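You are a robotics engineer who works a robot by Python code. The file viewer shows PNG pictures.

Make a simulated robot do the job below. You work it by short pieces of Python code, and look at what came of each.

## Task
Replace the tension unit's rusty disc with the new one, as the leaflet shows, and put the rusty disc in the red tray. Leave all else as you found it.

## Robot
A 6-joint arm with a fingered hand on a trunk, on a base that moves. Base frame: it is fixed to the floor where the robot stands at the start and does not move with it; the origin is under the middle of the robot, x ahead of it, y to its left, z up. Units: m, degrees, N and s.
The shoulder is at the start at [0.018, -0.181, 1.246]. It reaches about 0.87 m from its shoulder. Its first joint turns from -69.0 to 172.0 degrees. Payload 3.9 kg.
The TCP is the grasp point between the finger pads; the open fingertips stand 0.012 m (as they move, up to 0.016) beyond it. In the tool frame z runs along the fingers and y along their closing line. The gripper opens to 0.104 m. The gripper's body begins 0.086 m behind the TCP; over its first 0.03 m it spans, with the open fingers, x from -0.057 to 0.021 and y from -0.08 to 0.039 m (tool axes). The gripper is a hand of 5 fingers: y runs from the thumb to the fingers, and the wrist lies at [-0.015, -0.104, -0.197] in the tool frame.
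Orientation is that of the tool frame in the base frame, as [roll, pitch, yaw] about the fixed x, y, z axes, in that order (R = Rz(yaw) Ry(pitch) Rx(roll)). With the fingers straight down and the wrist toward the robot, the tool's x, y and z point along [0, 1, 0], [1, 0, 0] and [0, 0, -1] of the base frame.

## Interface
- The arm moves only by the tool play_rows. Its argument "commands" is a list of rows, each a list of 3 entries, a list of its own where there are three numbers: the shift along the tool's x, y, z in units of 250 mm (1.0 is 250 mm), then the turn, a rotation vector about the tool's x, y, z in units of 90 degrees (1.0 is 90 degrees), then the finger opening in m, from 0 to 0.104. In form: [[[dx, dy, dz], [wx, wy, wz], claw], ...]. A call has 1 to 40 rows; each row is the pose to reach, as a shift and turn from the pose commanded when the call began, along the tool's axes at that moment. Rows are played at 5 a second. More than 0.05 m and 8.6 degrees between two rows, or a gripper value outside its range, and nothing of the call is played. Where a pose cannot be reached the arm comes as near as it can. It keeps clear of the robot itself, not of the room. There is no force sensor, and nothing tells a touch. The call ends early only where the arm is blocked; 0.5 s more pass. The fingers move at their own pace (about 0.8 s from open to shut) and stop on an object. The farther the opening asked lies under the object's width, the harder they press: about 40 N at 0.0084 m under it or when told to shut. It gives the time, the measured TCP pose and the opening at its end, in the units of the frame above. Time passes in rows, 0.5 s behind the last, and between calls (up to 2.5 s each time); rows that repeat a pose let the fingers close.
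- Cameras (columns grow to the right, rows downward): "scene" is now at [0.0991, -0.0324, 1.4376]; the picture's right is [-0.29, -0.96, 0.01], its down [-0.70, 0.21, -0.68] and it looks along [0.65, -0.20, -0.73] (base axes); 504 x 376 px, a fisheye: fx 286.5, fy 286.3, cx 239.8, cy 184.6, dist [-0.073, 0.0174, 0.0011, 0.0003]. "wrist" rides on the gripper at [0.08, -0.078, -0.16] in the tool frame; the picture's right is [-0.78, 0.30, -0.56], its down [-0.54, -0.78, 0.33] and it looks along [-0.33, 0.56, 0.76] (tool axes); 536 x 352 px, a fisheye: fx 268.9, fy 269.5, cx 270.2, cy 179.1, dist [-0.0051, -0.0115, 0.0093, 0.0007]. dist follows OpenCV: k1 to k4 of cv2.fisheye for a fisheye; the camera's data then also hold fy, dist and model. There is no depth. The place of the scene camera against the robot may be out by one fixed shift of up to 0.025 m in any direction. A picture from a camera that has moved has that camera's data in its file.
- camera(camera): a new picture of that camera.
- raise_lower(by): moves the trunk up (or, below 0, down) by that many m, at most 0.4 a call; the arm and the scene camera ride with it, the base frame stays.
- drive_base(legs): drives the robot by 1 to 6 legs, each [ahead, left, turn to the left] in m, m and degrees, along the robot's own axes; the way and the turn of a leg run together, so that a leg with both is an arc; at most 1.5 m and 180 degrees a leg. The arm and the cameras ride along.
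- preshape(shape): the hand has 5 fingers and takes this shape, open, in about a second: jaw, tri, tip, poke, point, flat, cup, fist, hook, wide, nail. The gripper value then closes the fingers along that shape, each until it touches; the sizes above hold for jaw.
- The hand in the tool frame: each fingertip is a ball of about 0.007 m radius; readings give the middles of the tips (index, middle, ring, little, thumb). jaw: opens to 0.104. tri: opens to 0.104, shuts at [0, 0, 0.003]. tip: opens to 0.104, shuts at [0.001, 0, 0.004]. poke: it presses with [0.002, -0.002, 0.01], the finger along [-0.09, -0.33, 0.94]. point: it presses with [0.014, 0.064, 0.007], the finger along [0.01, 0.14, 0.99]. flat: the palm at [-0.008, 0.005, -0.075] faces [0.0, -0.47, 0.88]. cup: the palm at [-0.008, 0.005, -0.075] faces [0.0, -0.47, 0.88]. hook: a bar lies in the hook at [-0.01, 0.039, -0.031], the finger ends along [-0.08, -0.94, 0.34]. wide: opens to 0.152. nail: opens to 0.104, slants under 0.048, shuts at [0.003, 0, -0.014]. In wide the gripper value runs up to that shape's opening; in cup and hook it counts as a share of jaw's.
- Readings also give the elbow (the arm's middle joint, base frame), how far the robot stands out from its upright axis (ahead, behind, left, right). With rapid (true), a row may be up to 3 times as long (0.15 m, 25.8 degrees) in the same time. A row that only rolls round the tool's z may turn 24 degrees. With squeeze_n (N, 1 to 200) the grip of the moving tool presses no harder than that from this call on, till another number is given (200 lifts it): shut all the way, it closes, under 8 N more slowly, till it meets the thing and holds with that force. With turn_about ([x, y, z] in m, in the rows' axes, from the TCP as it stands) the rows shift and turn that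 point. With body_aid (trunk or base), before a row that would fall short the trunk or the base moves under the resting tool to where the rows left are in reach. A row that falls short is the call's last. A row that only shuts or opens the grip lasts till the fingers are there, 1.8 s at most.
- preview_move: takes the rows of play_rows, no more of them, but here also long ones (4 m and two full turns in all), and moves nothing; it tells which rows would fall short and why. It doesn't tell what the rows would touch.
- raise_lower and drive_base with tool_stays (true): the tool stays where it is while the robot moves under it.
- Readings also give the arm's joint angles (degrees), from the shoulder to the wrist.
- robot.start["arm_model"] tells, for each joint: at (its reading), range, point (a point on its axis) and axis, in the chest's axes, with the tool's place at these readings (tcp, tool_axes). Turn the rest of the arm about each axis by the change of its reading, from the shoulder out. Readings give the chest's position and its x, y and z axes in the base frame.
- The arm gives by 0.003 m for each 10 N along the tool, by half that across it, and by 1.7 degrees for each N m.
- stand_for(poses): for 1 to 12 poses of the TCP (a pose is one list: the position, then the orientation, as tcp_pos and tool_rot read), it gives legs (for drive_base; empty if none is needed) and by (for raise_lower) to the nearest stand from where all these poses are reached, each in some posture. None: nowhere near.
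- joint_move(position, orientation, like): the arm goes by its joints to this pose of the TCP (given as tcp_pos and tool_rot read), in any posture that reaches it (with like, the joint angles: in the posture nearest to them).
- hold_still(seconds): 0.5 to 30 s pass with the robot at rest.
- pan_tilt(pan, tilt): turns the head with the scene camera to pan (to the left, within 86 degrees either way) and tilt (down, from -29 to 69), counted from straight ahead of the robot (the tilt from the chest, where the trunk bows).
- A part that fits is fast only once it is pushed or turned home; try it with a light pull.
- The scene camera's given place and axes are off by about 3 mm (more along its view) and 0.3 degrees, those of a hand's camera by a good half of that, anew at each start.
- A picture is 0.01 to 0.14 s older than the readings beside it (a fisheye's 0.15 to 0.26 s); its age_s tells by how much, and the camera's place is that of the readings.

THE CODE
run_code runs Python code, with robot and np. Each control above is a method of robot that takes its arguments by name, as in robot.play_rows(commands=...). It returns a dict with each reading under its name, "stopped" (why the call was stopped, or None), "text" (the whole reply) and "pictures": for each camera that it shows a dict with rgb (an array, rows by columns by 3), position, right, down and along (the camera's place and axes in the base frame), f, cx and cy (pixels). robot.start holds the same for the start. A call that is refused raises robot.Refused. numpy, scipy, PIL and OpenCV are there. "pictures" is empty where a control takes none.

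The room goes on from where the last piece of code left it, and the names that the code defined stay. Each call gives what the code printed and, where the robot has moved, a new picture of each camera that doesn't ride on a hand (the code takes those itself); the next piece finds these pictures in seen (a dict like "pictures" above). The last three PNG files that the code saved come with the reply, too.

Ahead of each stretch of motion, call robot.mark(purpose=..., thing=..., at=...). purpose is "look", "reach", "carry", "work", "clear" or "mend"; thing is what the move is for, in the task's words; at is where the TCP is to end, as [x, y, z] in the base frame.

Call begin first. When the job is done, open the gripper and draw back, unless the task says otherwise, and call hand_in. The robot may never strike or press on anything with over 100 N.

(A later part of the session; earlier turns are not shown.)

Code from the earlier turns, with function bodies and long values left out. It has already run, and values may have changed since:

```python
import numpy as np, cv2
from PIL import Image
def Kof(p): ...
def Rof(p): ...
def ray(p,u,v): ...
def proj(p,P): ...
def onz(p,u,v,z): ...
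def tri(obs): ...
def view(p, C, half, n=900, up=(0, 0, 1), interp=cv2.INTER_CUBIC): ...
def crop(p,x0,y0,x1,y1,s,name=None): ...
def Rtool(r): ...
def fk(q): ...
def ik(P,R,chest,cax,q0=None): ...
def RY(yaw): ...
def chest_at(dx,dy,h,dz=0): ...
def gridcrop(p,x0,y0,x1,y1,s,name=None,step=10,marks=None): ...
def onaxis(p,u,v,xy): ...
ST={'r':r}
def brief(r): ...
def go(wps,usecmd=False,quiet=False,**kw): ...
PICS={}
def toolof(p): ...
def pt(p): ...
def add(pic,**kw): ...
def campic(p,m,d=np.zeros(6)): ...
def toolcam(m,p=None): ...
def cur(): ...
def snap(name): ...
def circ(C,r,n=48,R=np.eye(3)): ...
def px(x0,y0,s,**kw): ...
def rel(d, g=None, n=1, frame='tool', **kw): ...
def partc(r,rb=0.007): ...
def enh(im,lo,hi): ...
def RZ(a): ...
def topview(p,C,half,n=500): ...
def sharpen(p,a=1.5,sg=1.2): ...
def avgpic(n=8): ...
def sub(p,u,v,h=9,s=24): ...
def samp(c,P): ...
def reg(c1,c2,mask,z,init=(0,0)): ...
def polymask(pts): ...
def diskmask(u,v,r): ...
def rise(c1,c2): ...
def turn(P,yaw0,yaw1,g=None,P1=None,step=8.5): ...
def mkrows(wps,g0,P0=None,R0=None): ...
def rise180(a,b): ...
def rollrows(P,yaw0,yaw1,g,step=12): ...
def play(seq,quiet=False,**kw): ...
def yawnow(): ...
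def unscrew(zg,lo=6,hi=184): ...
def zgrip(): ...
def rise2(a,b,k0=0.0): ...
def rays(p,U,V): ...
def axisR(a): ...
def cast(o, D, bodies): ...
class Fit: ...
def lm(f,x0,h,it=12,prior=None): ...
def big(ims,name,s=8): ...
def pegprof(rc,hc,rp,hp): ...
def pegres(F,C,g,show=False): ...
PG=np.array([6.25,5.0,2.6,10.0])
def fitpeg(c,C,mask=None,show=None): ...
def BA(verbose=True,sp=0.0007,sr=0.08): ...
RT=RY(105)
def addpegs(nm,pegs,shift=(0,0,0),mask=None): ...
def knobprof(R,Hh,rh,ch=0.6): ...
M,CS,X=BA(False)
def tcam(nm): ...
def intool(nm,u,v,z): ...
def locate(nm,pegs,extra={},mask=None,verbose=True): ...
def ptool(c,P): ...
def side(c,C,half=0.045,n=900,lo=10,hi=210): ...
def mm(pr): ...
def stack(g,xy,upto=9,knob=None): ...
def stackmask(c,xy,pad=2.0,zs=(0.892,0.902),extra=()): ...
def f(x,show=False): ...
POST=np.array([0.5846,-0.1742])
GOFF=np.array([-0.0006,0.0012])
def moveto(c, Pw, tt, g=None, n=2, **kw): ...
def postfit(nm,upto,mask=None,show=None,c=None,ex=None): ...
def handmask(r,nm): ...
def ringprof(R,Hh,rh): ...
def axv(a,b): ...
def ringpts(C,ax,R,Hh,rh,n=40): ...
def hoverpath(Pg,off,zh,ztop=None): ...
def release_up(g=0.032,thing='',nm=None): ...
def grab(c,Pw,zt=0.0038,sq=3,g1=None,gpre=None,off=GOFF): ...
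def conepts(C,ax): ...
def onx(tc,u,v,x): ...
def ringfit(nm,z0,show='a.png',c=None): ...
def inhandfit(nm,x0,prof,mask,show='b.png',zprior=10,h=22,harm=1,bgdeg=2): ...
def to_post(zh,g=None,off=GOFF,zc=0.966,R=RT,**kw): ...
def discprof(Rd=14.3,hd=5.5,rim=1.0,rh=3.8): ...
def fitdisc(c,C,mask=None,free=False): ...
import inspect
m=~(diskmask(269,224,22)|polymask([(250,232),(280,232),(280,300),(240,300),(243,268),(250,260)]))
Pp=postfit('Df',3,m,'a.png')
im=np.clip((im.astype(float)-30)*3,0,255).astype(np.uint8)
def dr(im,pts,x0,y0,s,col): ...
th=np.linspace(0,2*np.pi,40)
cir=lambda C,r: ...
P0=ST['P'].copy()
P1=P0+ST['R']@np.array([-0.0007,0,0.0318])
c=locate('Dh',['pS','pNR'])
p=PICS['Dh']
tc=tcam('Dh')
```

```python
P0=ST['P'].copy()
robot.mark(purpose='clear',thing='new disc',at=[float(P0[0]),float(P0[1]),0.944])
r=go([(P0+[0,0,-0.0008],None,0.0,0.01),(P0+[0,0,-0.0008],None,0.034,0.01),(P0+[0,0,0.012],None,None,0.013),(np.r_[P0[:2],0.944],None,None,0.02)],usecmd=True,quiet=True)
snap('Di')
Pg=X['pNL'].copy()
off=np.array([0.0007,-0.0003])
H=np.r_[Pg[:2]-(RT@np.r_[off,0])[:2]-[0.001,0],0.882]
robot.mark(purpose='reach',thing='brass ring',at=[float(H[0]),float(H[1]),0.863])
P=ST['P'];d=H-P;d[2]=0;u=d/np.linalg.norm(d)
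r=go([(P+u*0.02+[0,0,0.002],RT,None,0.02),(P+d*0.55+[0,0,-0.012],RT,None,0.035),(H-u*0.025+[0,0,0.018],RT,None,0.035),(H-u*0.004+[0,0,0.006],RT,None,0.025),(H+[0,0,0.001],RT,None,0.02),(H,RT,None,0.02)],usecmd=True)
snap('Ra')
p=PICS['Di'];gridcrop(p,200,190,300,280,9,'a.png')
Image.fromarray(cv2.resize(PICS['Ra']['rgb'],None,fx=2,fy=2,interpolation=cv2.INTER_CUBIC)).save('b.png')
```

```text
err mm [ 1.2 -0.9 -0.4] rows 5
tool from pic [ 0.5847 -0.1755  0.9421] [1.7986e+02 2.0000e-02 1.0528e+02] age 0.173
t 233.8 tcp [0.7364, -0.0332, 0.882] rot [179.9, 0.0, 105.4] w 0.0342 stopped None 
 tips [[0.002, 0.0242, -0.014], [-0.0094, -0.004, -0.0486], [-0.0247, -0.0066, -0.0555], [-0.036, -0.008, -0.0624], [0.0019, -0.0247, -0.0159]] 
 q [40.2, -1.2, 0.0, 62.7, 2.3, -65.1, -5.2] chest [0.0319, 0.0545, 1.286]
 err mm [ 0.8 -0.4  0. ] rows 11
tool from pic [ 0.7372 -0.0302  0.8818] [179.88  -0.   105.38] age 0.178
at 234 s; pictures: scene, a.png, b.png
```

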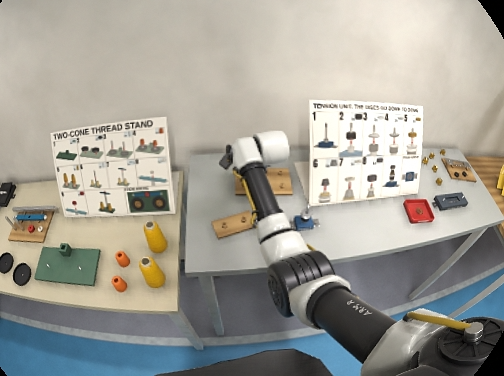

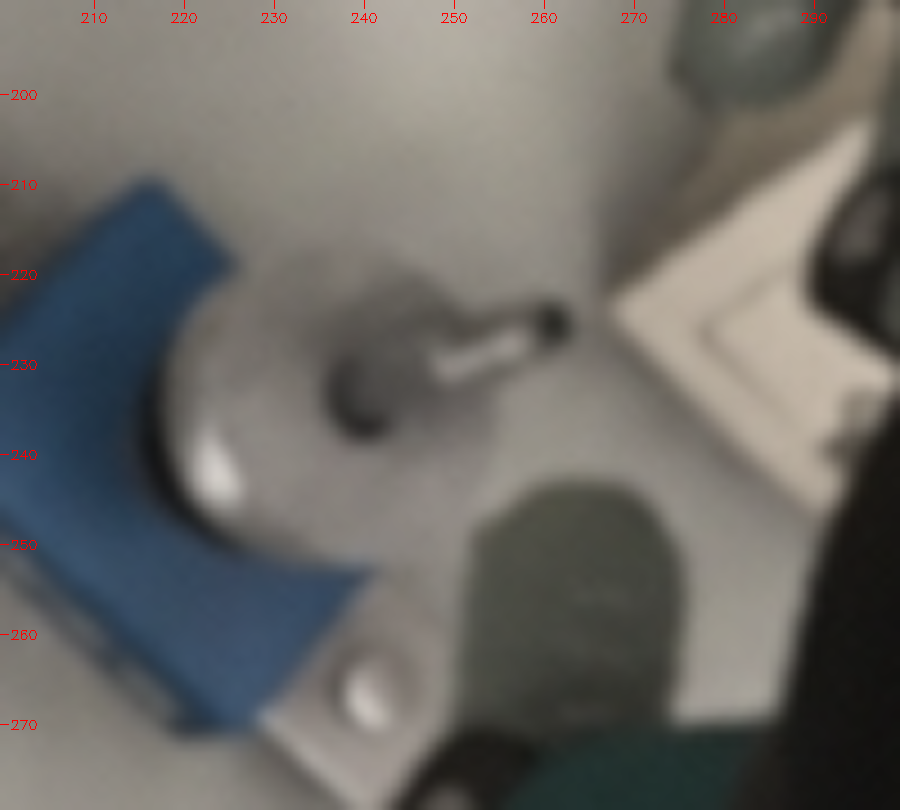

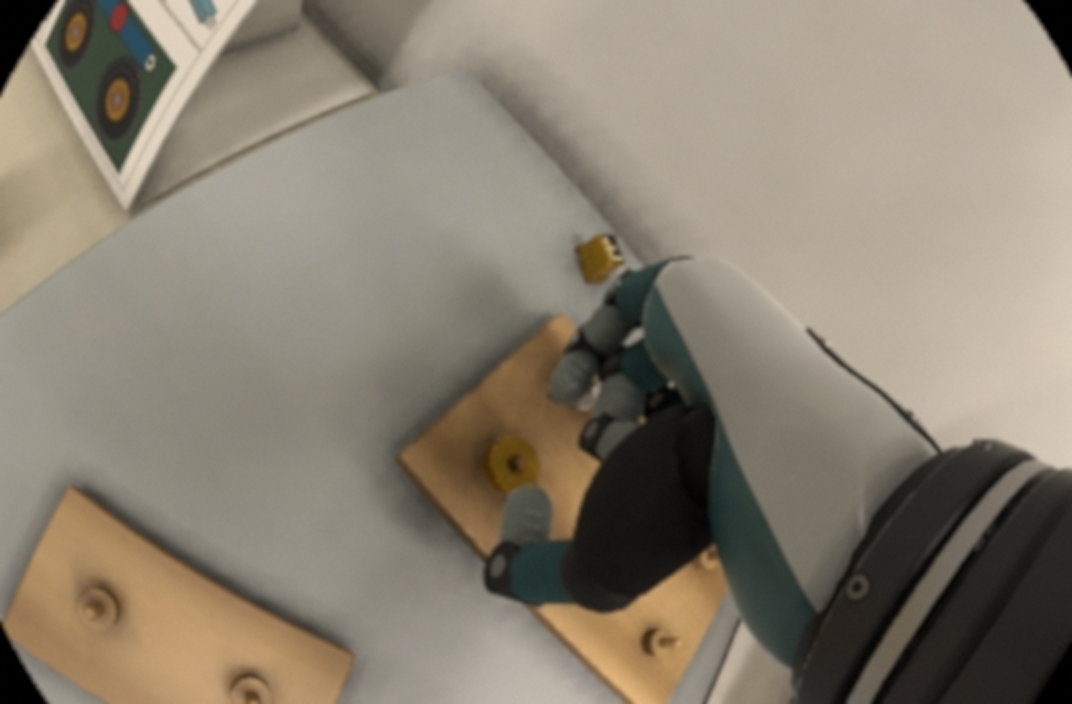

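```python
print(list(X.keys()));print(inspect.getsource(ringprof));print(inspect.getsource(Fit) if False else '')
c=locate('Ra',['pS','pNR'])
p=PICS['Ra'];tc=tcam('Ra')
def partfit(nm,C,prof,mask=None,show='a.png',pin=True,h=None,bgdeg=2,harm=1):
    c=CS[nm];dist=np.linalg.norm(C-c['position']);F=Fit(c,proj(c,C),h or int(0.017*269/dist)+1,mask,bgdeg=bgdeg,harm=harm)
    def f(x,sh=False):
        Cc=C+np.r_[x[:2],0]*1e-3
        return F.res([(Cc,(0,0,1),prof)]+([(np.r_[C[:2]+x[2:4]*1e-3,0.8659],(0,0,1),pegprof(*PG))] if pin else []),sh)
    x,e=lm(f,[0,0]+([0,0] if pin else []),0.2,8);print('part',x.round(1),e)
    if show: big([f(x,True)],show,9)
    return C+np.r_[x[:2],0]*1e-3,x
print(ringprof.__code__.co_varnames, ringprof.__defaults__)
gridcrop(p,230,200,300,270,12,'b.png',marks=[proj(c,q) for q in cir([*X['pNL'][:2],0.8712],.011)]+[proj(c,np.r_[X['pNL'][:2],0.876])])
```

```text
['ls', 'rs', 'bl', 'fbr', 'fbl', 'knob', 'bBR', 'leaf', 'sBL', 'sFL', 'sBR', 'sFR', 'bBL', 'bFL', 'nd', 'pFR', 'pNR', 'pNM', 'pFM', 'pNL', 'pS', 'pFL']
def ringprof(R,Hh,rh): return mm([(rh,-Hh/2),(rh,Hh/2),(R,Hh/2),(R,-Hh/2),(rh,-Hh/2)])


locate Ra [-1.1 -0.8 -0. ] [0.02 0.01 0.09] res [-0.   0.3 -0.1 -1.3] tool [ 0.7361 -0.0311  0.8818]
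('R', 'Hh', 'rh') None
at 234 s; pictures: b.png
```

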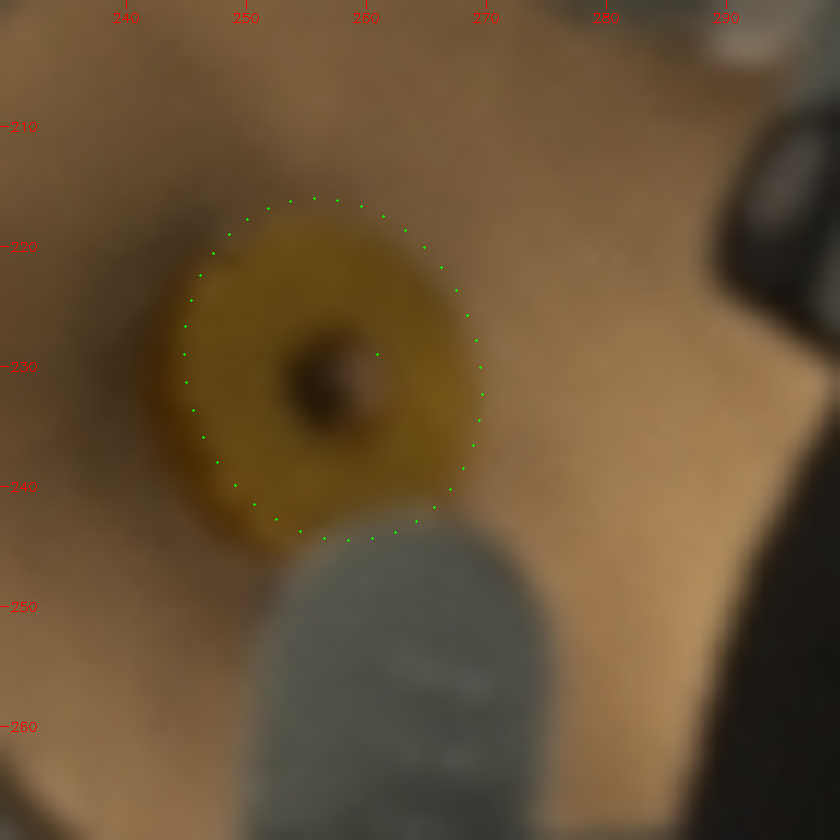

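```python
m=~(diskmask(264,254,13.5)|polymask([(250,255),(278,255),(278,300),(248,300)]))
C,x=partfit('Ra',np.r_[X['pNL'][:2],0.8686],ringprof(11,5.2,3.8),m)
print(C,'ring top in tool',(ptool(c,C+[0,0,0.0026])*1e3).round(1))
```

```text
part [-1.1  0.1 -0.1 -1.6] 4.12
[ 0.73498321 -0.03211545  0.8686    ] ring top in tool [-0.7 -1.4 10.5]
at 234 s; pictures: a.png
```

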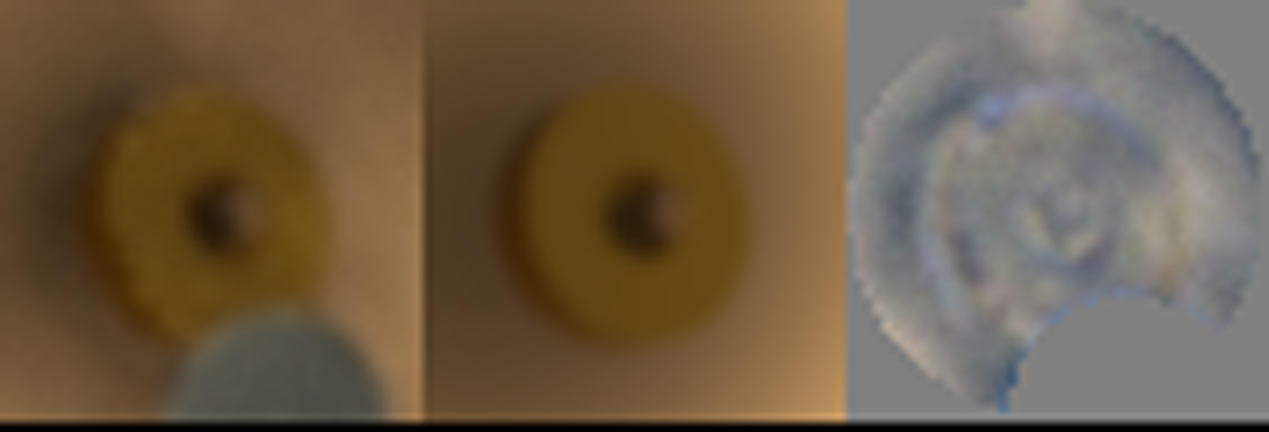

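```python
d=ptool(c,C+[0,0,0.0026])-np.array([0.0010,-0.0003,-0.0103]);print(d)
P1=ST['P']+ST['R']@d
r=go([(P1+[0,0,0.008],None,None,0.014),(P1+[0,0,0.001],None,0.030,0.01),(P1,None,0.030,0.01)],usecmd=True,squeeze_n=5)
snap('Rb');c=locate('Rb',['pS','pNR'])
m=handmask(r,'Rb')
C2,x=partfit('Rb',C,ringprof(11,5.2,3.8),m)
print(C2,'ring top in tool',(ptool(c,C2+[0,0,0.0026])*1e3).round(1))
gridcrop(PICS['Rb'],235,185,315,265,11,'b.png')
```

```text
[-0.00171906 -0.00107779  0.0208487 ]
t 234.9 tcp [0.7354, -0.0343, 0.8608] rot [180.0, 0.0, 105.4] w 0.0295 stopped None 
 tips [[0.0022, 0.0217, -0.014], [-0.0096, -0.0042, -0.0475], [-0.0247, -0.0066, -0.0555], [-0.0356, -0.0081, -0.0614], [0.0022, -0.0223, -0.0144]] 
 q [39.5, -1.0, 0.0, 60.0, 2.6, -61.8, -5.5] chest [0.032, 0.0545, 1.286]
 err mm [ 0.4  0.5 -0.4] rows 3
tool from pic [ 0.7347 -0.034   0.8595] [-1.7999e+02  2.0000e-02  1.0531e+02] age 0.181
locate Rb [0.3 0.6 0.8] [0.01 0.01 0.1 ] res [-0.   0.2 -0.1 -1.5] tool [ 0.735  -0.0334  0.8603]
part [-0.2 -0.4 -0.1 -2.9] 5.9
[ 0.73477778 -0.03252276  0.8686    ] ring top in tool [  0.9   0.  -10.9]
at 235 s; pictures: scene, a.png, b.png
```

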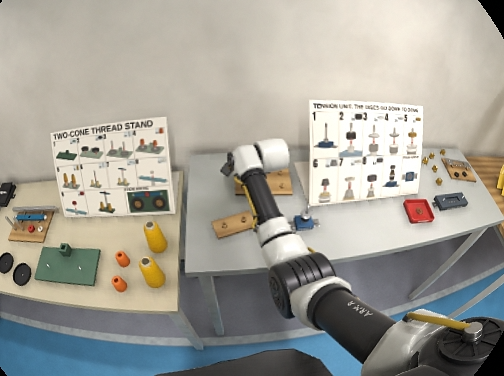

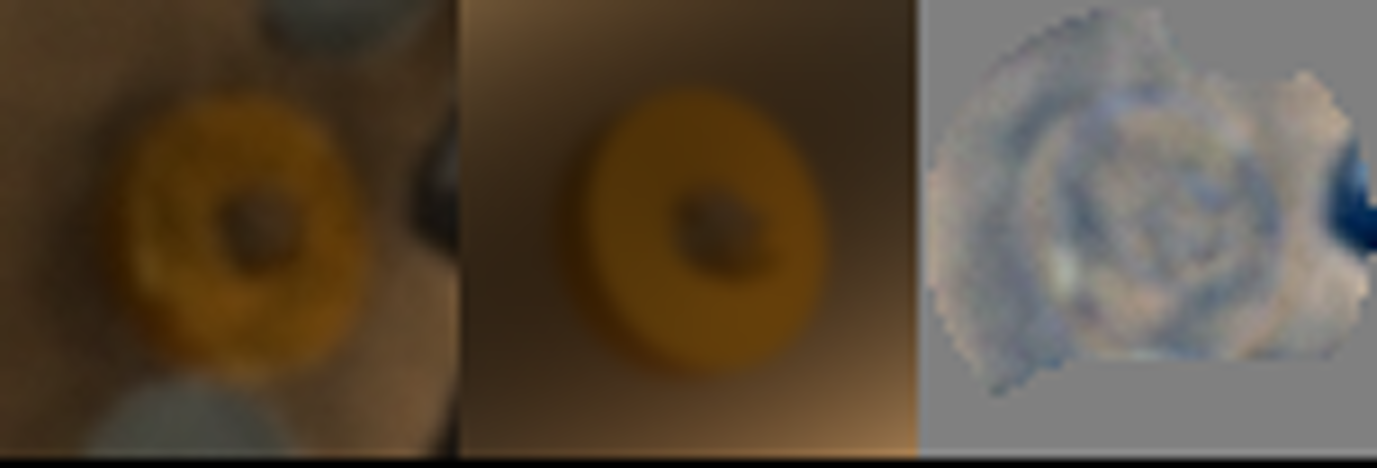

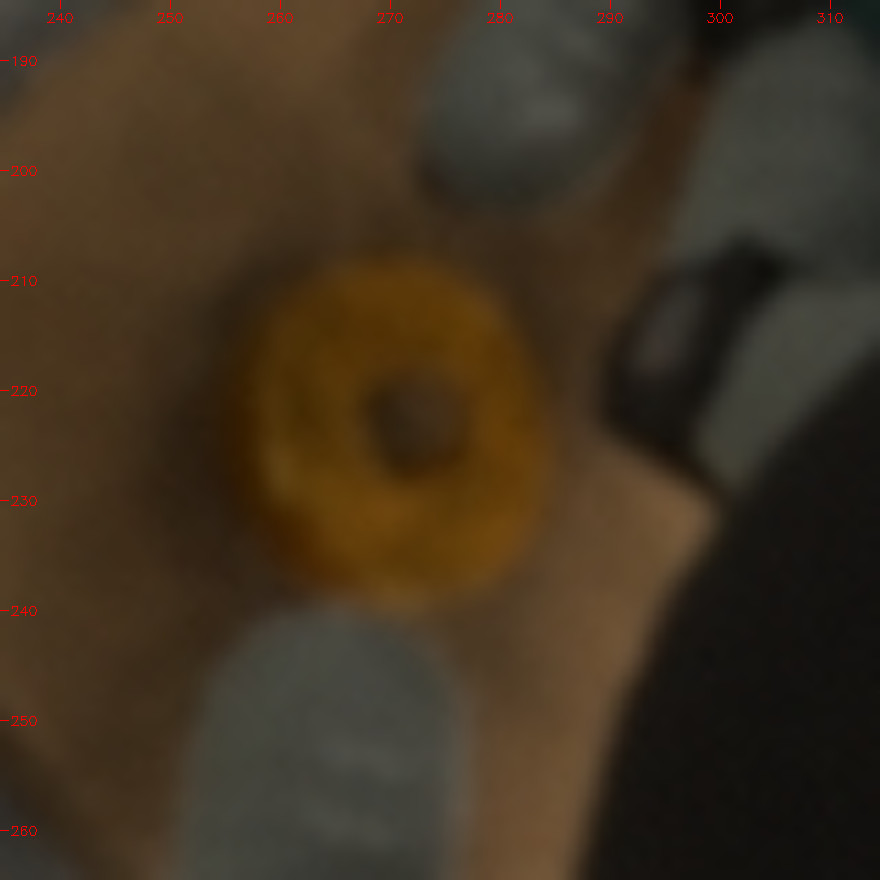

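```python
P0=ST['P'].copy()
r=go([(P0,None,0.0,0.01)],usecmd=True,squeeze_n=5)
robot.mark(purpose='carry',thing='brass ring',at=[0.5832,-0.1745,0.899])
r=go([(P0+[0,0,0.006],None,None,0.006),(P0+[0,0,0.022],None,None,0.008)],usecmd=True)
snap('Rc')
gridcrop(PICS['Rc'],225,185,305,265,11,'b.png')
```

```text
t 236.3 tcp [0.7362, -0.0341, 0.8624] rot [179.9, 0.0, 105.4] w 0.0168 stopped None 
 tips [[0.0031, 0.0154, -0.015], [-0.0087, -0.0046, -0.0512], [-0.0245, -0.0065, -0.0586], [-0.0357, -0.008, -0.0648], [0.0022, -0.0173, -0.0147]] 
 q [39.6, -1.0, 0.0, 60.1, 2.6, -61.8, -5.5] chest [0.0316, 0.0545, 1.286]
 err mm [1.2 0.7 1.2] rows 1
t 237.4 tcp [0.7365, -0.0343, 0.8842] rot [179.9, 0.0, 105.4] w 0.0159 stopped None 
 tips [[0.0031, 0.0154, -0.015], [-0.0095, -0.0036, -0.0573], [-0.0246, -0.0062, -0.064], [-0.0365, -0.006, -0.0687], [0.0027, -0.0175, -0.0156]] 
 q [40.0, -1.0, 0.0, 63.1, 2.5, -65.3, -5.3] chest [0.032, 0.0546, 1.286]
 err mm [1.5 0.5 1. ] rows 3
tool from pic [ 0.7363 -0.0335  0.8802] [ 1.7988e+02 -2.0000e-02  1.0531e+02] age 0.169
at 237 s; pictures: scene, b.png
```

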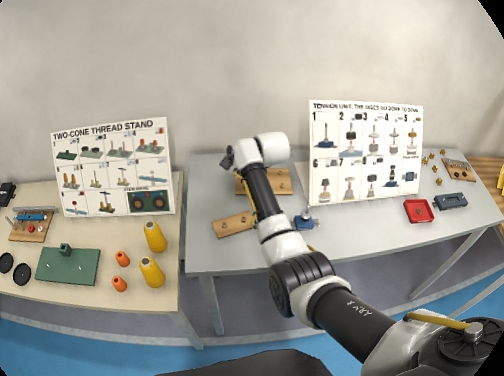

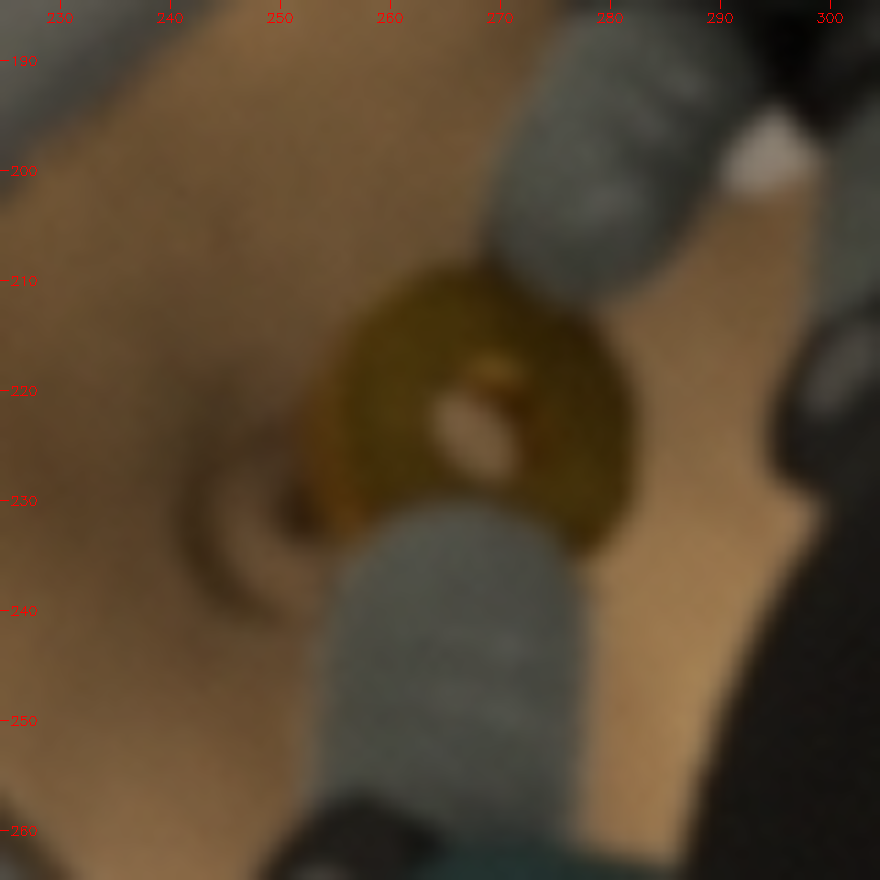

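```python
r=to_post(0.944,off=np.array([0.0008,-0.0005]),zc=0.958,usecmd=True)
snap('Rd');c=locate('Rd',['pS','pNR'])
m=handmask(r,'Rd')
print('post tip in tool',(ptool(c,[*POST,0.9365])*1e3).round(1))
gridcrop(PICS['Rd'],215,190,305,270,11,'a.png',marks=[proj(c,np.array([*POST,0.9365]))])
```

```text
t 239.7 tcp [0.5865, -0.1742, 0.9429] rot [179.9, 0.0, 105.4] w 0.0159 stopped None 
 tips [[0.0031, 0.0154, -0.015], [-0.0095, -0.0036, -0.0573], [-0.0246, -0.0062, -0.064], [-0.0365, -0.006, -0.0687], [0.0027, -0.0175, -0.0156]] 
 q [12.0, 25.9, 0.0, 113.4, 26.4, -85.0, 5.4] chest [0.0301, 0.0526, 1.2864]
 err mm [ 1.2  0.6 -1.1] rows 10
tool from pic [ 0.5854 -0.1734  0.9419] [ 1.7991e+02 -5.0000e-02  1.0541e+02] age 0.19
locate Rd [ 1.8 -1.   1.9] [-0.02 -0.04  0.02] res [-0.1  0.2  0.6 -0.5] tool [ 0.5872 -0.1744  0.9437]
post tip in tool [ 0.8 -2.5  7.2]
at 240 s; pictures: scene, a.png
```

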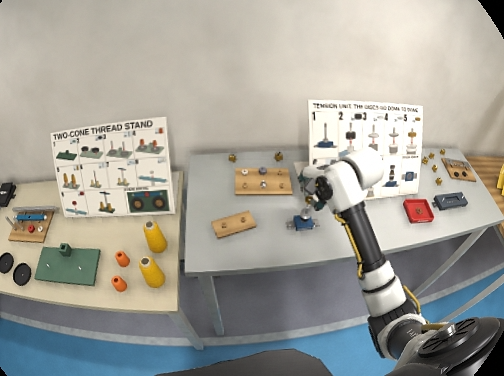

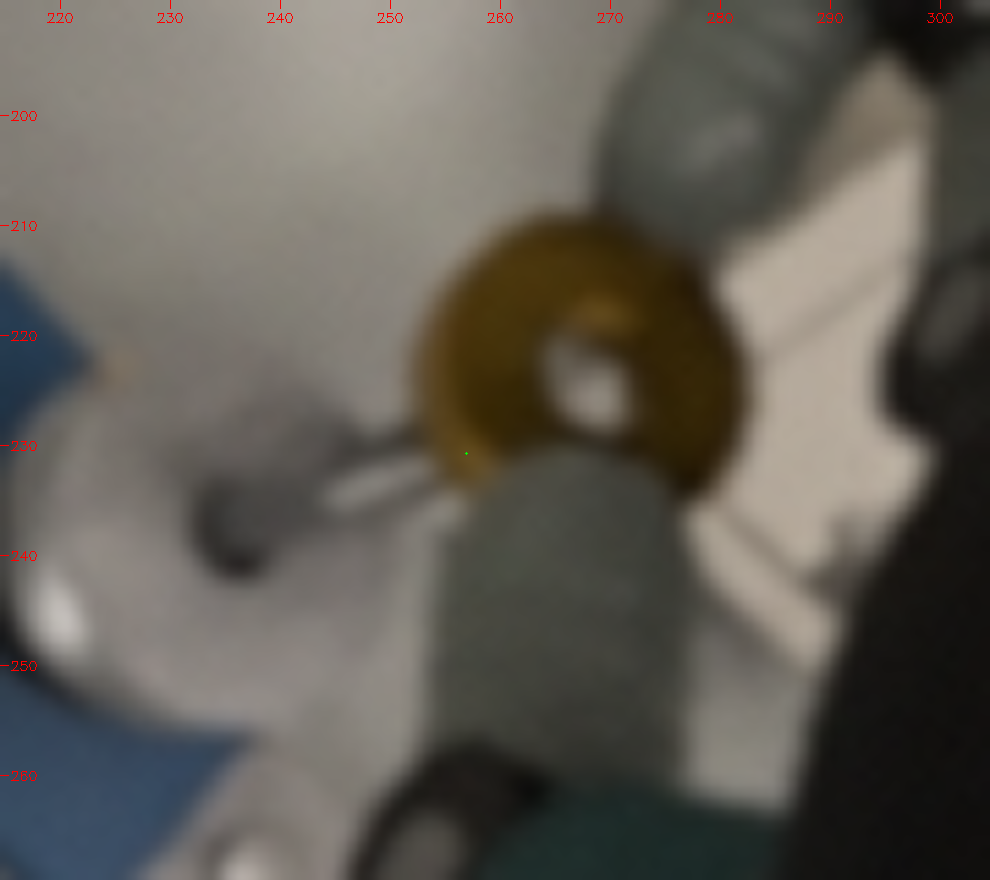

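```python
m=~(diskmask(266,242,13.5)|polymask([(252,243),(279,243),(279,300),(250,300)])|diskmask(279,202,11.5)|polymask([(240,226),(254,226),(258,240),(240,242)]))
m&=diskmask(268,224,18.5)
x=inhandfit('Rd',[1.0,-0.5,-7.0,0,0,11,5.2,3.8],lambda q:ringprof(*q),m,zprior=1)
ax=np.array(axv(x[3],x[4]));print(ax, 'ends',x[:3]+ax*2.6,x[:3]-ax*2.6)
```

```text
in hand [ 1.4 -0.4 -6.9  6.  -4.4 10.7  5.   3.6] 7.82
[ 0.10452755 -0.07607731 -1.        ] ends [ 1.69693688 -0.57463024 -9.50596152] [ 1.15339361 -0.17902822 -4.30596152]
at 240 s; pictures: b.png
```

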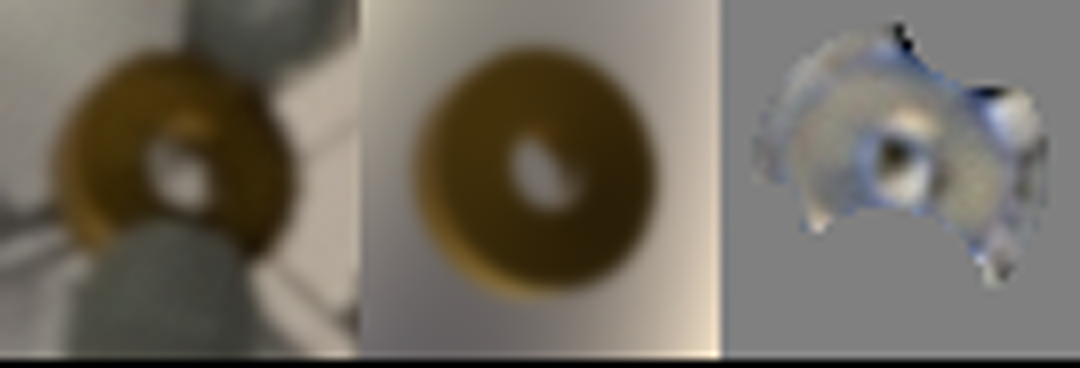

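```python
P1=ST['P']+ST['R']@np.array([0.0000,-0.0023,0.0098])
r=go([(P1+[0,0,0.004],None,None,0.012),(P1+[0,0,0.0007],None,None,0.01),(P1,None,None,0.01)],usecmd=True,quiet=True)
def tipview(nm,holes,pegs=['pS','pNR'],gain=3,lo=20):
    c=locate(nm,pegs);p=PICS[nm];tc=tcam(nm)
    print('post tip in tool',(ptool(c,[*POST,0.9365])*1e3).round(1))
    u,v=proj(tc,np.array(holes[0][:3])*1e-3);x0,y0=int(u)-20,int(v)-20
    im=crop(p,x0,y0,x0+42,y0+40,20);im=np.clip((im.astype(float)-lo)*gain,0,255).astype(np.uint8)
    dr(im,[proj(c,q) for q in cir([*POST,0.9365],.0025)],x0,y0,20,(0,255,0))
    for hh,col in zip(holes,[(255,0,0),(0,0,255)]): dr(im,[proj(tc,q) for q in cir(np.array(hh[:3])*1e-3,hh[3]*1e-3)],x0,y0,20,col)
    Image.fromarray(im).save('b.png');return c
snap('Re');c=tipview('Re',[(1.15,-0.2,-4.3,3.6),(1.7,-0.6,-9.5,3.6)],gain=2,lo=5)
```

```text
err mm [ 1.4 -0.2 -1. ] rows 3
tool from pic [ 0.5834 -0.1753  0.933 ] [ 1.8000e+02 -1.0000e-01  1.0538e+02] age 0.176
locate Re [ 0.8 -0.3  1.2] [-0.02 -0.04  0.04] res [-0.2  0.2  0.7 -0.7] tool [ 0.5842 -0.1756  0.9342]
post tip in tool [ 1.2  0.7 -2.3]
at 241 s; pictures: scene, b.png
```

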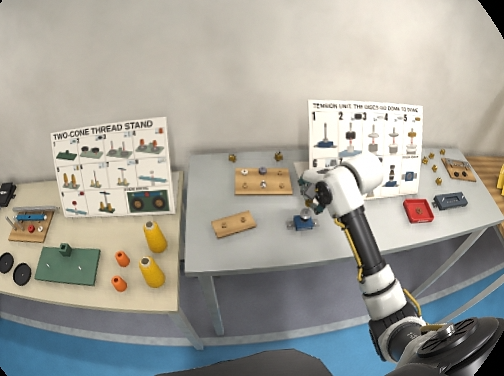

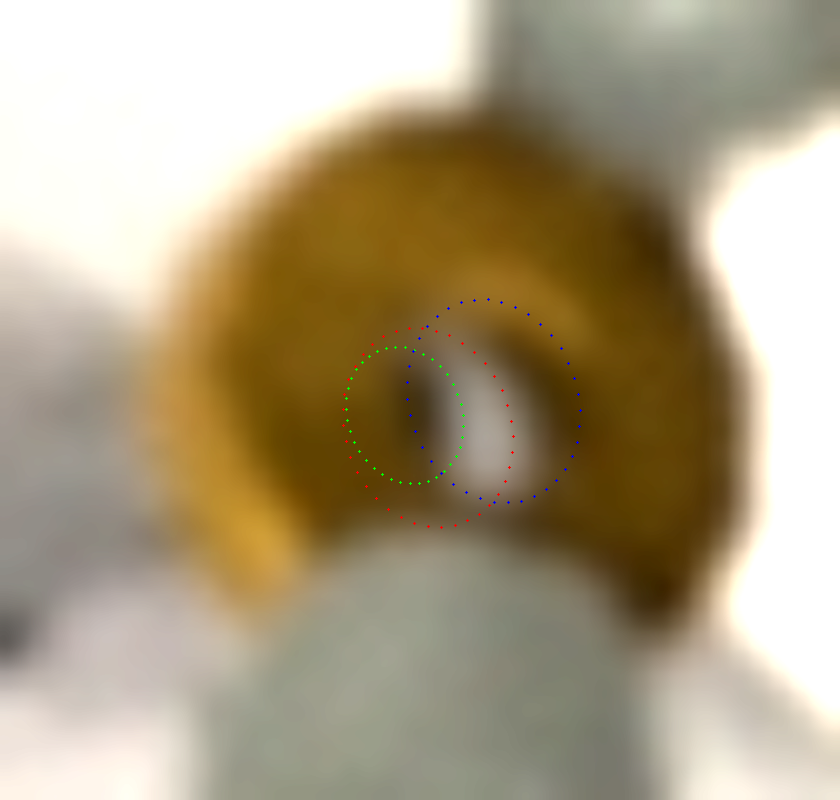

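```python
r=rel([0.0001,0.0007,0.008],None,3)
snap('Rf');c=tipview('Rf',[(1.15,-0.2,-4.3,3.6),(1.7,-0.6,-9.5,3.6)],gain=2,lo=5)
```

```text
t 241.7 tcp [0.584, -0.1763, 0.9265] rot [179.9, 0.0, 105.3] w 0.0158 stopped None 
 tips [[0.0031, 0.0154, -0.015], [-0.0095, -0.0036, -0.0573], [-0.0246, -0.0062, -0.064], [-0.0365, -0.006, -0.0687], [0.0027, -0.0175, -0.0156]] 
 q [10.2, 25.3, 0.0, 112.1, 25.6, -82.2, 4.6] chest [0.0299, 0.0527, 1.2864]
 err mm [ 0.3 -1.1  0.3] rows 3
tool from pic [ 0.5842 -0.1749  0.9255] [1.7986e+02 2.0000e-02 1.0531e+02] age 0.178
locate Rf [ 0.4 -0.5  1.1] [-0.01 -0.04  0.03] res [-0.1  0.2  0.2 -0.7] tool [ 0.5846 -0.1753  0.9266]
post tip in tool [ 1.1  0.3 -9.9]
at 242 s; pictures: scene, b.png
```

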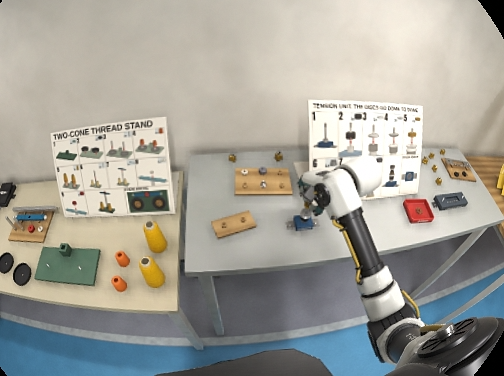

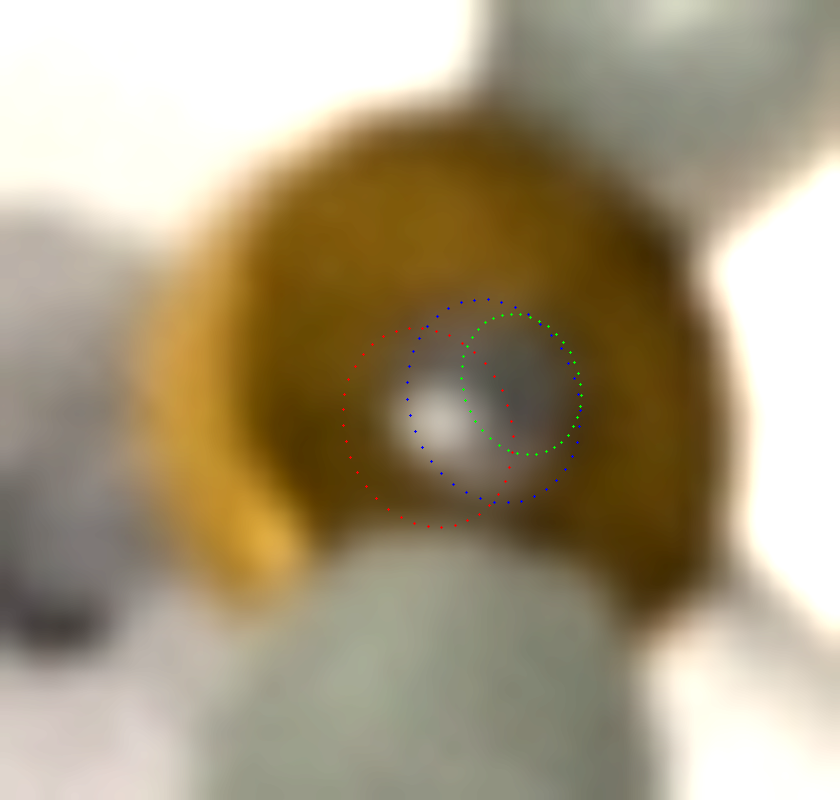

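```python
P0=ST['P'].copy();P1=P0+ST['R']@np.array([0.0002,0,0.0275])
r=go([(P1+[0,0,0.004],None,None,0.008),(P1+[0,0,0.001],None,None,0.01),(P1,None,None,0.01)],usecmd=True)
snap('Rg');c=locate('Rg',['pS','pNR'])
print('ring seat in tool',(ptool(c,[*POST,0.903])*1e3).round(1))
gridcrop(PICS['Rg'],230,180,320,270,10,'a.png',marks=[proj(c,np.array([*POST,0.9365]))]+[proj(c,q) for q in cir([*POST,0.9083],.011)])
```

```text
t 242.7 tcp [0.5838, -0.1756, 0.9008] rot [179.8, 0.0, 105.4] w 0.0159 stopped None 
 tips [[0.0031, 0.0154, -0.015], [-0.0095, -0.0036, -0.0573], [-0.0246, -0.0062, -0.064], [-0.0365, -0.006, -0.0687], [0.0027, -0.0175, -0.0156]] 
 q [8.7, 23.7, 0.0, 109.4, 24.2, -78.4, 2.8] chest [0.0299, 0.0526, 1.2864]
 err mm [ 0.1 -0.6  2.1] rows 5
tool from pic [ 0.5837 -0.1737  0.8999] [1.7982e+02 1.0000e-02 1.0544e+02] age 0.163
locate Rg [ 0.7 -1.2  1. ] [-0.02 -0.04  0.03] res [-0.1  0.2  0.2 -0.7] tool [ 0.5844 -0.1749  0.9008]
ring seat in tool [ 0.7  0.4 -2.2]
at 243 s; pictures: scene, a.png
```

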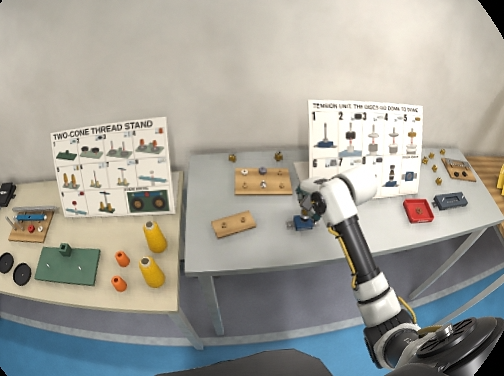

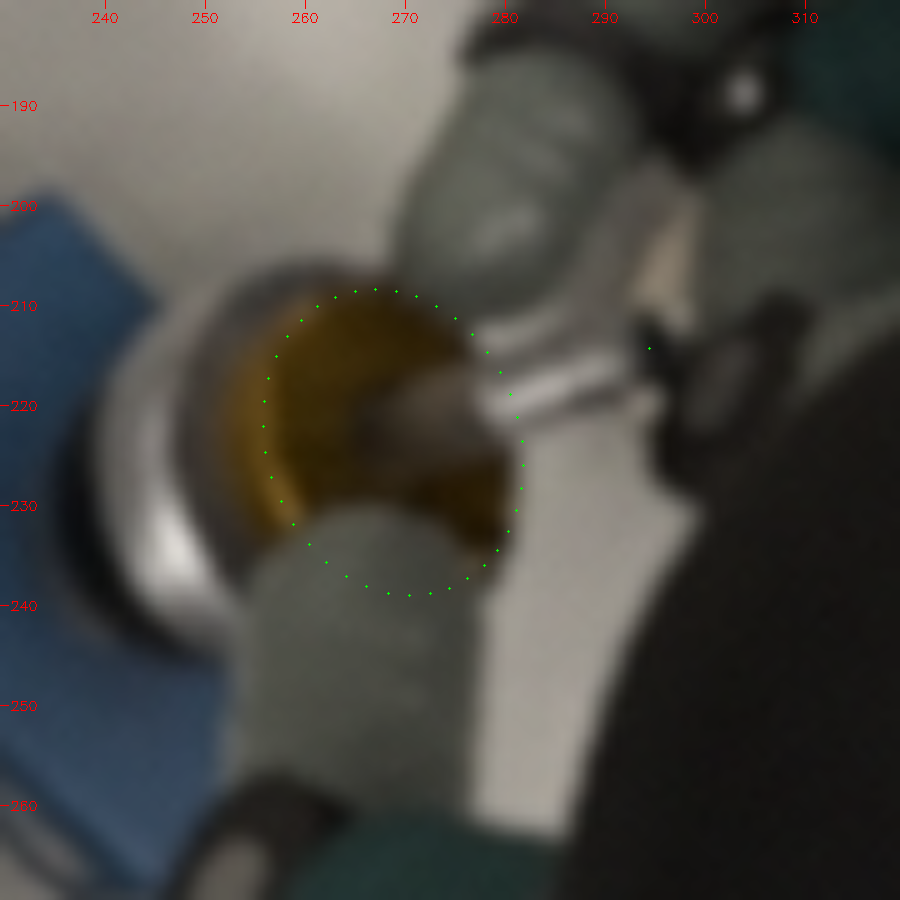

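```python
P0=ST['P'].copy()
robot.mark(purpose='clear',thing='brass ring',at=[float(P0[0]),float(P0[1]),0.956])
r=go([(P0+[0,0,-0.0005],None,0.028,0.01),(P0+[0,0,0.012],None,None,0.013),(np.r_[P0[:2],0.956],None,None,0.025)],usecmd=True,quiet=True)
snap('Rh')
Pg=X['pNM'].copy()
H=np.r_[Pg[:2]-(RT@np.r_[GOFF,0])[:2]-[0.0008,0],0.895]
robot.mark(purpose='reach',thing='spring',at=[float(H[0]),float(H[1]),0.871])
r=robot.preshape(shape='tri');ST['r']=r;ST['g']=0.104;print(r['tcp_pos'],r['grip_width'])
P=ST['P'];d=H-P;d[2]=0;u=d/np.linalg.norm(d)
r=go([(P+u*0.02+[0,0,0.002],RT,0.085,0.02),(P+d*0.55+[0,0,-0.012],RT,0.05,0.035),(H-u*0.025+[0,0,0.018],RT,0.036,0.035),(H-u*0.004+[0,0,0.006],RT,None,0.025),(H+[0,0,0.001],RT,None,0.02),(H,RT,None,0.02)],usecmd=True,squeeze_n=20)
snap('Sa')
gridcrop(PICS['Rh'],195,195,285,275,10,'a.png')
Image.fromarray(cv2.resize(PICS['Sa']['rgb'],None,fx=2,fy=2,interpolation=cv2.INTER_CUBIC)).save('b.png')
```

```text
err mm [1.1 0.8 1.2] rows 4
tool from pic [ 0.5842 -0.1738  0.955 ] [1.7998e+02 2.0000e-02 1.0527e+02] age 0.184
[0.5852, -0.1743, 0.9554] 0.0987
t 247.9 tcp [0.7298, -0.0835, 0.8962] rot [180.0, 0.0, 105.4] w 0.034 stopped None 
 tips [[0.008, 0.0239, 0.0041], [-0.0074, 0.0246, 0.0041], [-0.0251, -0.0069, -0.0565], [-0.0363, -0.0085, -0.0625], [-0.0001, -0.0237, 0.0026]] 
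 q [38.0, 4.9, 0.0, 69.3, 8.7, -69.8, -7.4] chest [0.0315, 0.0523, 1.2858]
 err mm [1.9 2.9 1.2] rows 10
tool from pic [ 0.7298 -0.0841  0.8946] [1.7999e+02 1.0000e-02 1.0532e+02] age 0.174
at 248 s; pictures: scene, a.png, b.png
```

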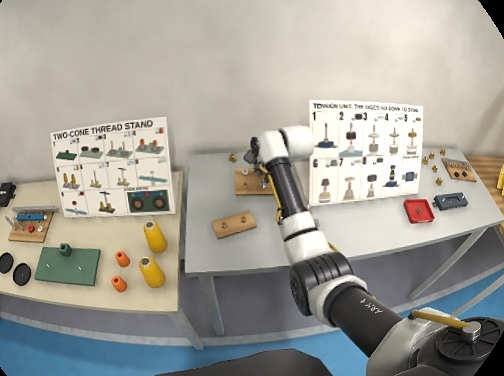

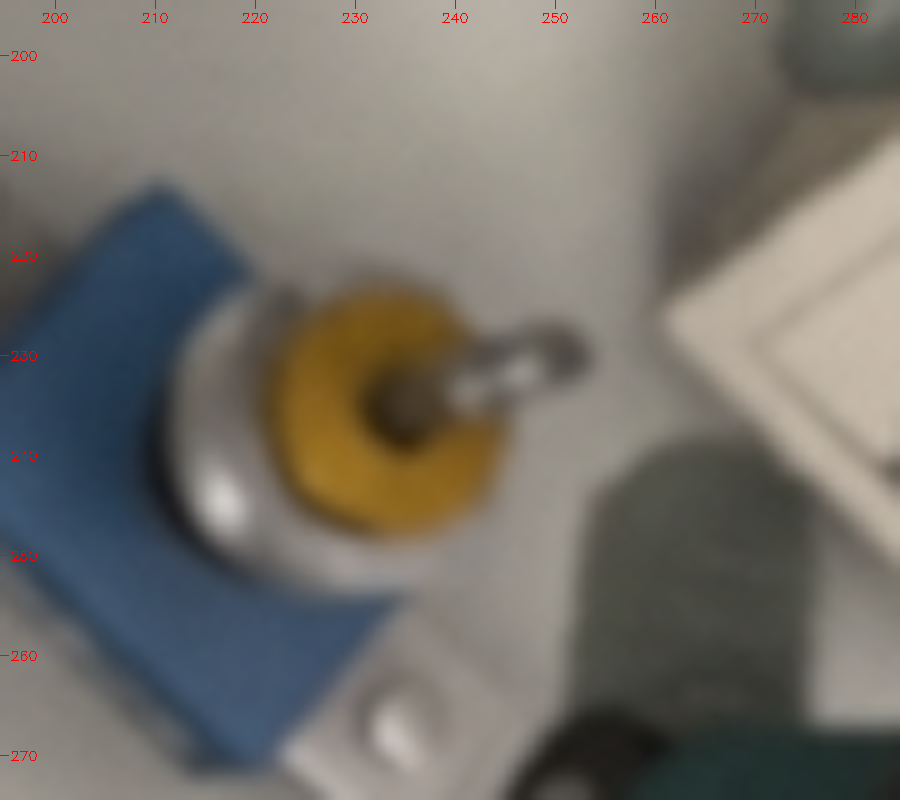

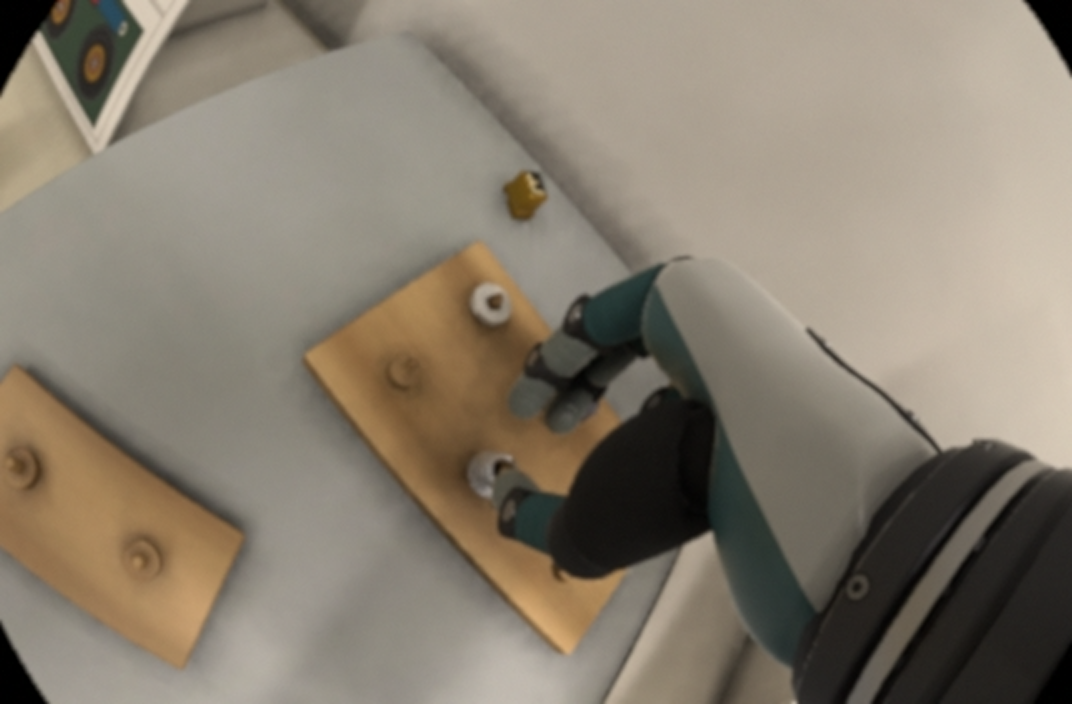

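```python
c=locate('Rh',['pS','pNR','pNL'])
ims=[]
p=PICS['Rh'];im=crop(p,205,212,260,260,14)
dr(im,[proj(c,q) for q in cir([*POST,0.9083],.011)],205,212,14,(0,255,0));dr(im,[proj(c,q) for q in cir([*POST,0.903],.015)],205,212,14,(255,0,0));dr(im,[proj(c,q) for q in cir([*POST,0.891],.015)],205,212,14,(0,255,255));dr(im,[proj(c,q) for q in cir([*POST,0.9365],.0025)],205,212,14,(255,255,0))
Image.fromarray(im).save('a.png')
c=locate('Sa',['pS','pNL'])
p=PICS['Sa'];im=crop(p,225,212,275,262,16)
S=X['pNM'][:2]
dr(im,[proj(c,q) for q in cir([*S,0.8595],.0095)],225,212,16,(0,255,0));dr(im,[proj(c,q) for q in cir([*S,0.8747],.006)],225,212,16,(255,0,0));dr(im,[proj(c,q) for q in cir([*S,0.876],.002)],225,212,16,(255,255,0))
Image.fromarray(im).save('b.png')
print((ptool(c,[*S,0.8675])*1e3).round(1))
```

```text
locate Rh [-0.2 -1.   1.2] [-0.01 -0.03  0.02] res [-0.2  0.8  0.  -0.2  0.6 -0.1] tool [ 0.584  -0.1748  0.9563]
locate Sa [-0.5 -0.3  1.1] [ 0.   -0.    0.14] res [ 0.1  0.5 -0.1 -1. ] tool [ 0.7293 -0.0844  0.8957]
[-2.4  0.1 28.2]
at 248 s; pictures: a.png, b.png
```

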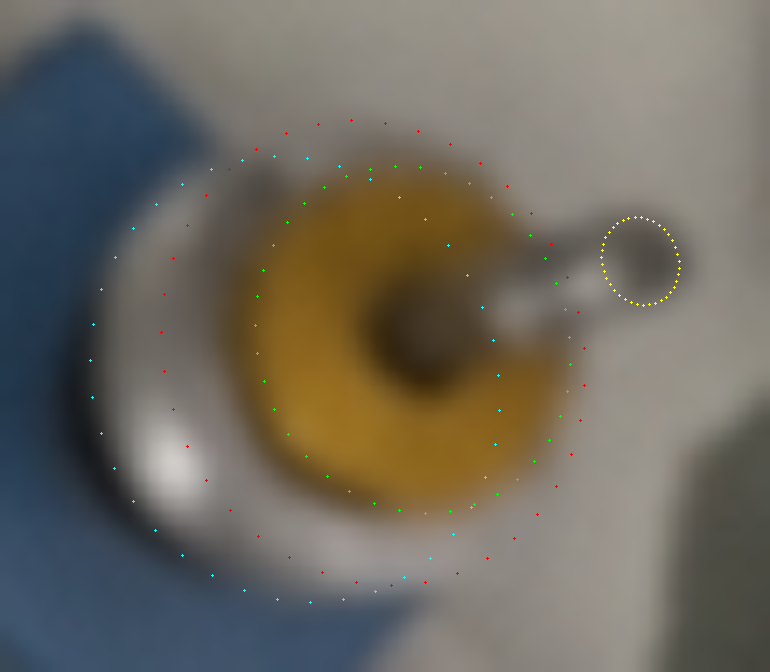

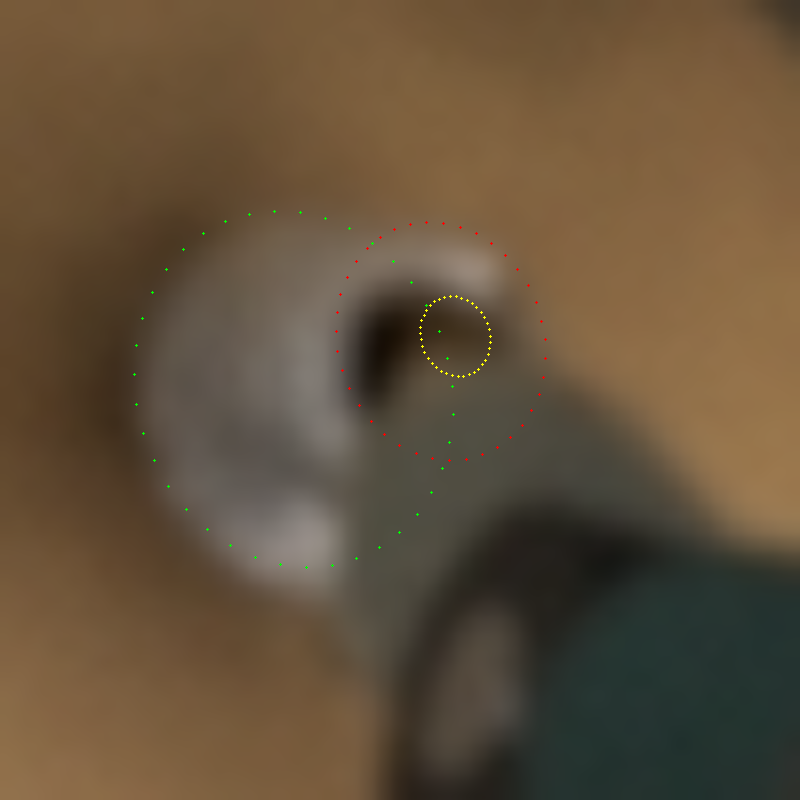

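```python
Sw=np.r_[S,0.8672]+c['tool'][1]@np.array([-0.0004,-0.0006,0])
d=ptool(c,Sw)-np.array([*GOFF,0.0038]);print((d*1e3).round(1));P1=ST['P']+ST['R']@d
r=go([(P1+[0,0,0.012],None,None,0.014),(P1+[0,0,0.002],None,0.030,0.011),(P1,None,0.028,0.01)],usecmd=True,squeeze_n=20)
snap('Sb');c=locate('Sb',['pS','pNL'])
p=PICS['Sb'];im=crop(p,235,200,295,255,15)
dr(im,[proj(c,q) for q in cir([*Sw[:2],0.8595],.0095)],235,200,15,(0,255,0));dr(im,[proj(c,q) for q in cir([*Sw[:2],0.8747],.006)],235,200,15,(255,0,0))
Image.fromarray(im).save('b.png')
print((ptool(c,Sw)*1e3).round(1))
```

```text
[-2.2 -1.7 24.7]
t 249.0 tcp [0.7286, -0.0872, 0.8704] rot [179.8, 0.0, 105.4] w 0.0263 stopped None 
 tips [[0.0083, 0.0179, 0.0034], [-0.0088, 0.0189, 0.0032], [-0.0251, -0.0069, -0.0565], [-0.0364, -0.0087, -0.0617], [0.0003, -0.0176, 0.0016]] 
 q [37.1, 5.2, 0.0, 66.0, 9.3, -65.5, -8.2] chest [0.0305, 0.0544, 1.2854]
 err mm [1.8 1.8 0.1] rows 3
tool from pic [ 0.7286 -0.0889  0.8705] [ 1.7974e+02 -6.0000e-02  1.0541e+02] age 0.177
locate Sb [0.1 1.2 0.5] [0.01 0.   0.01] res [-0.   0.1  0.  -0.1] tool [ 0.7287 -0.0877  0.8709]
[0.3 0.9 3.7]
at 249 s; pictures: scene, b.png
```

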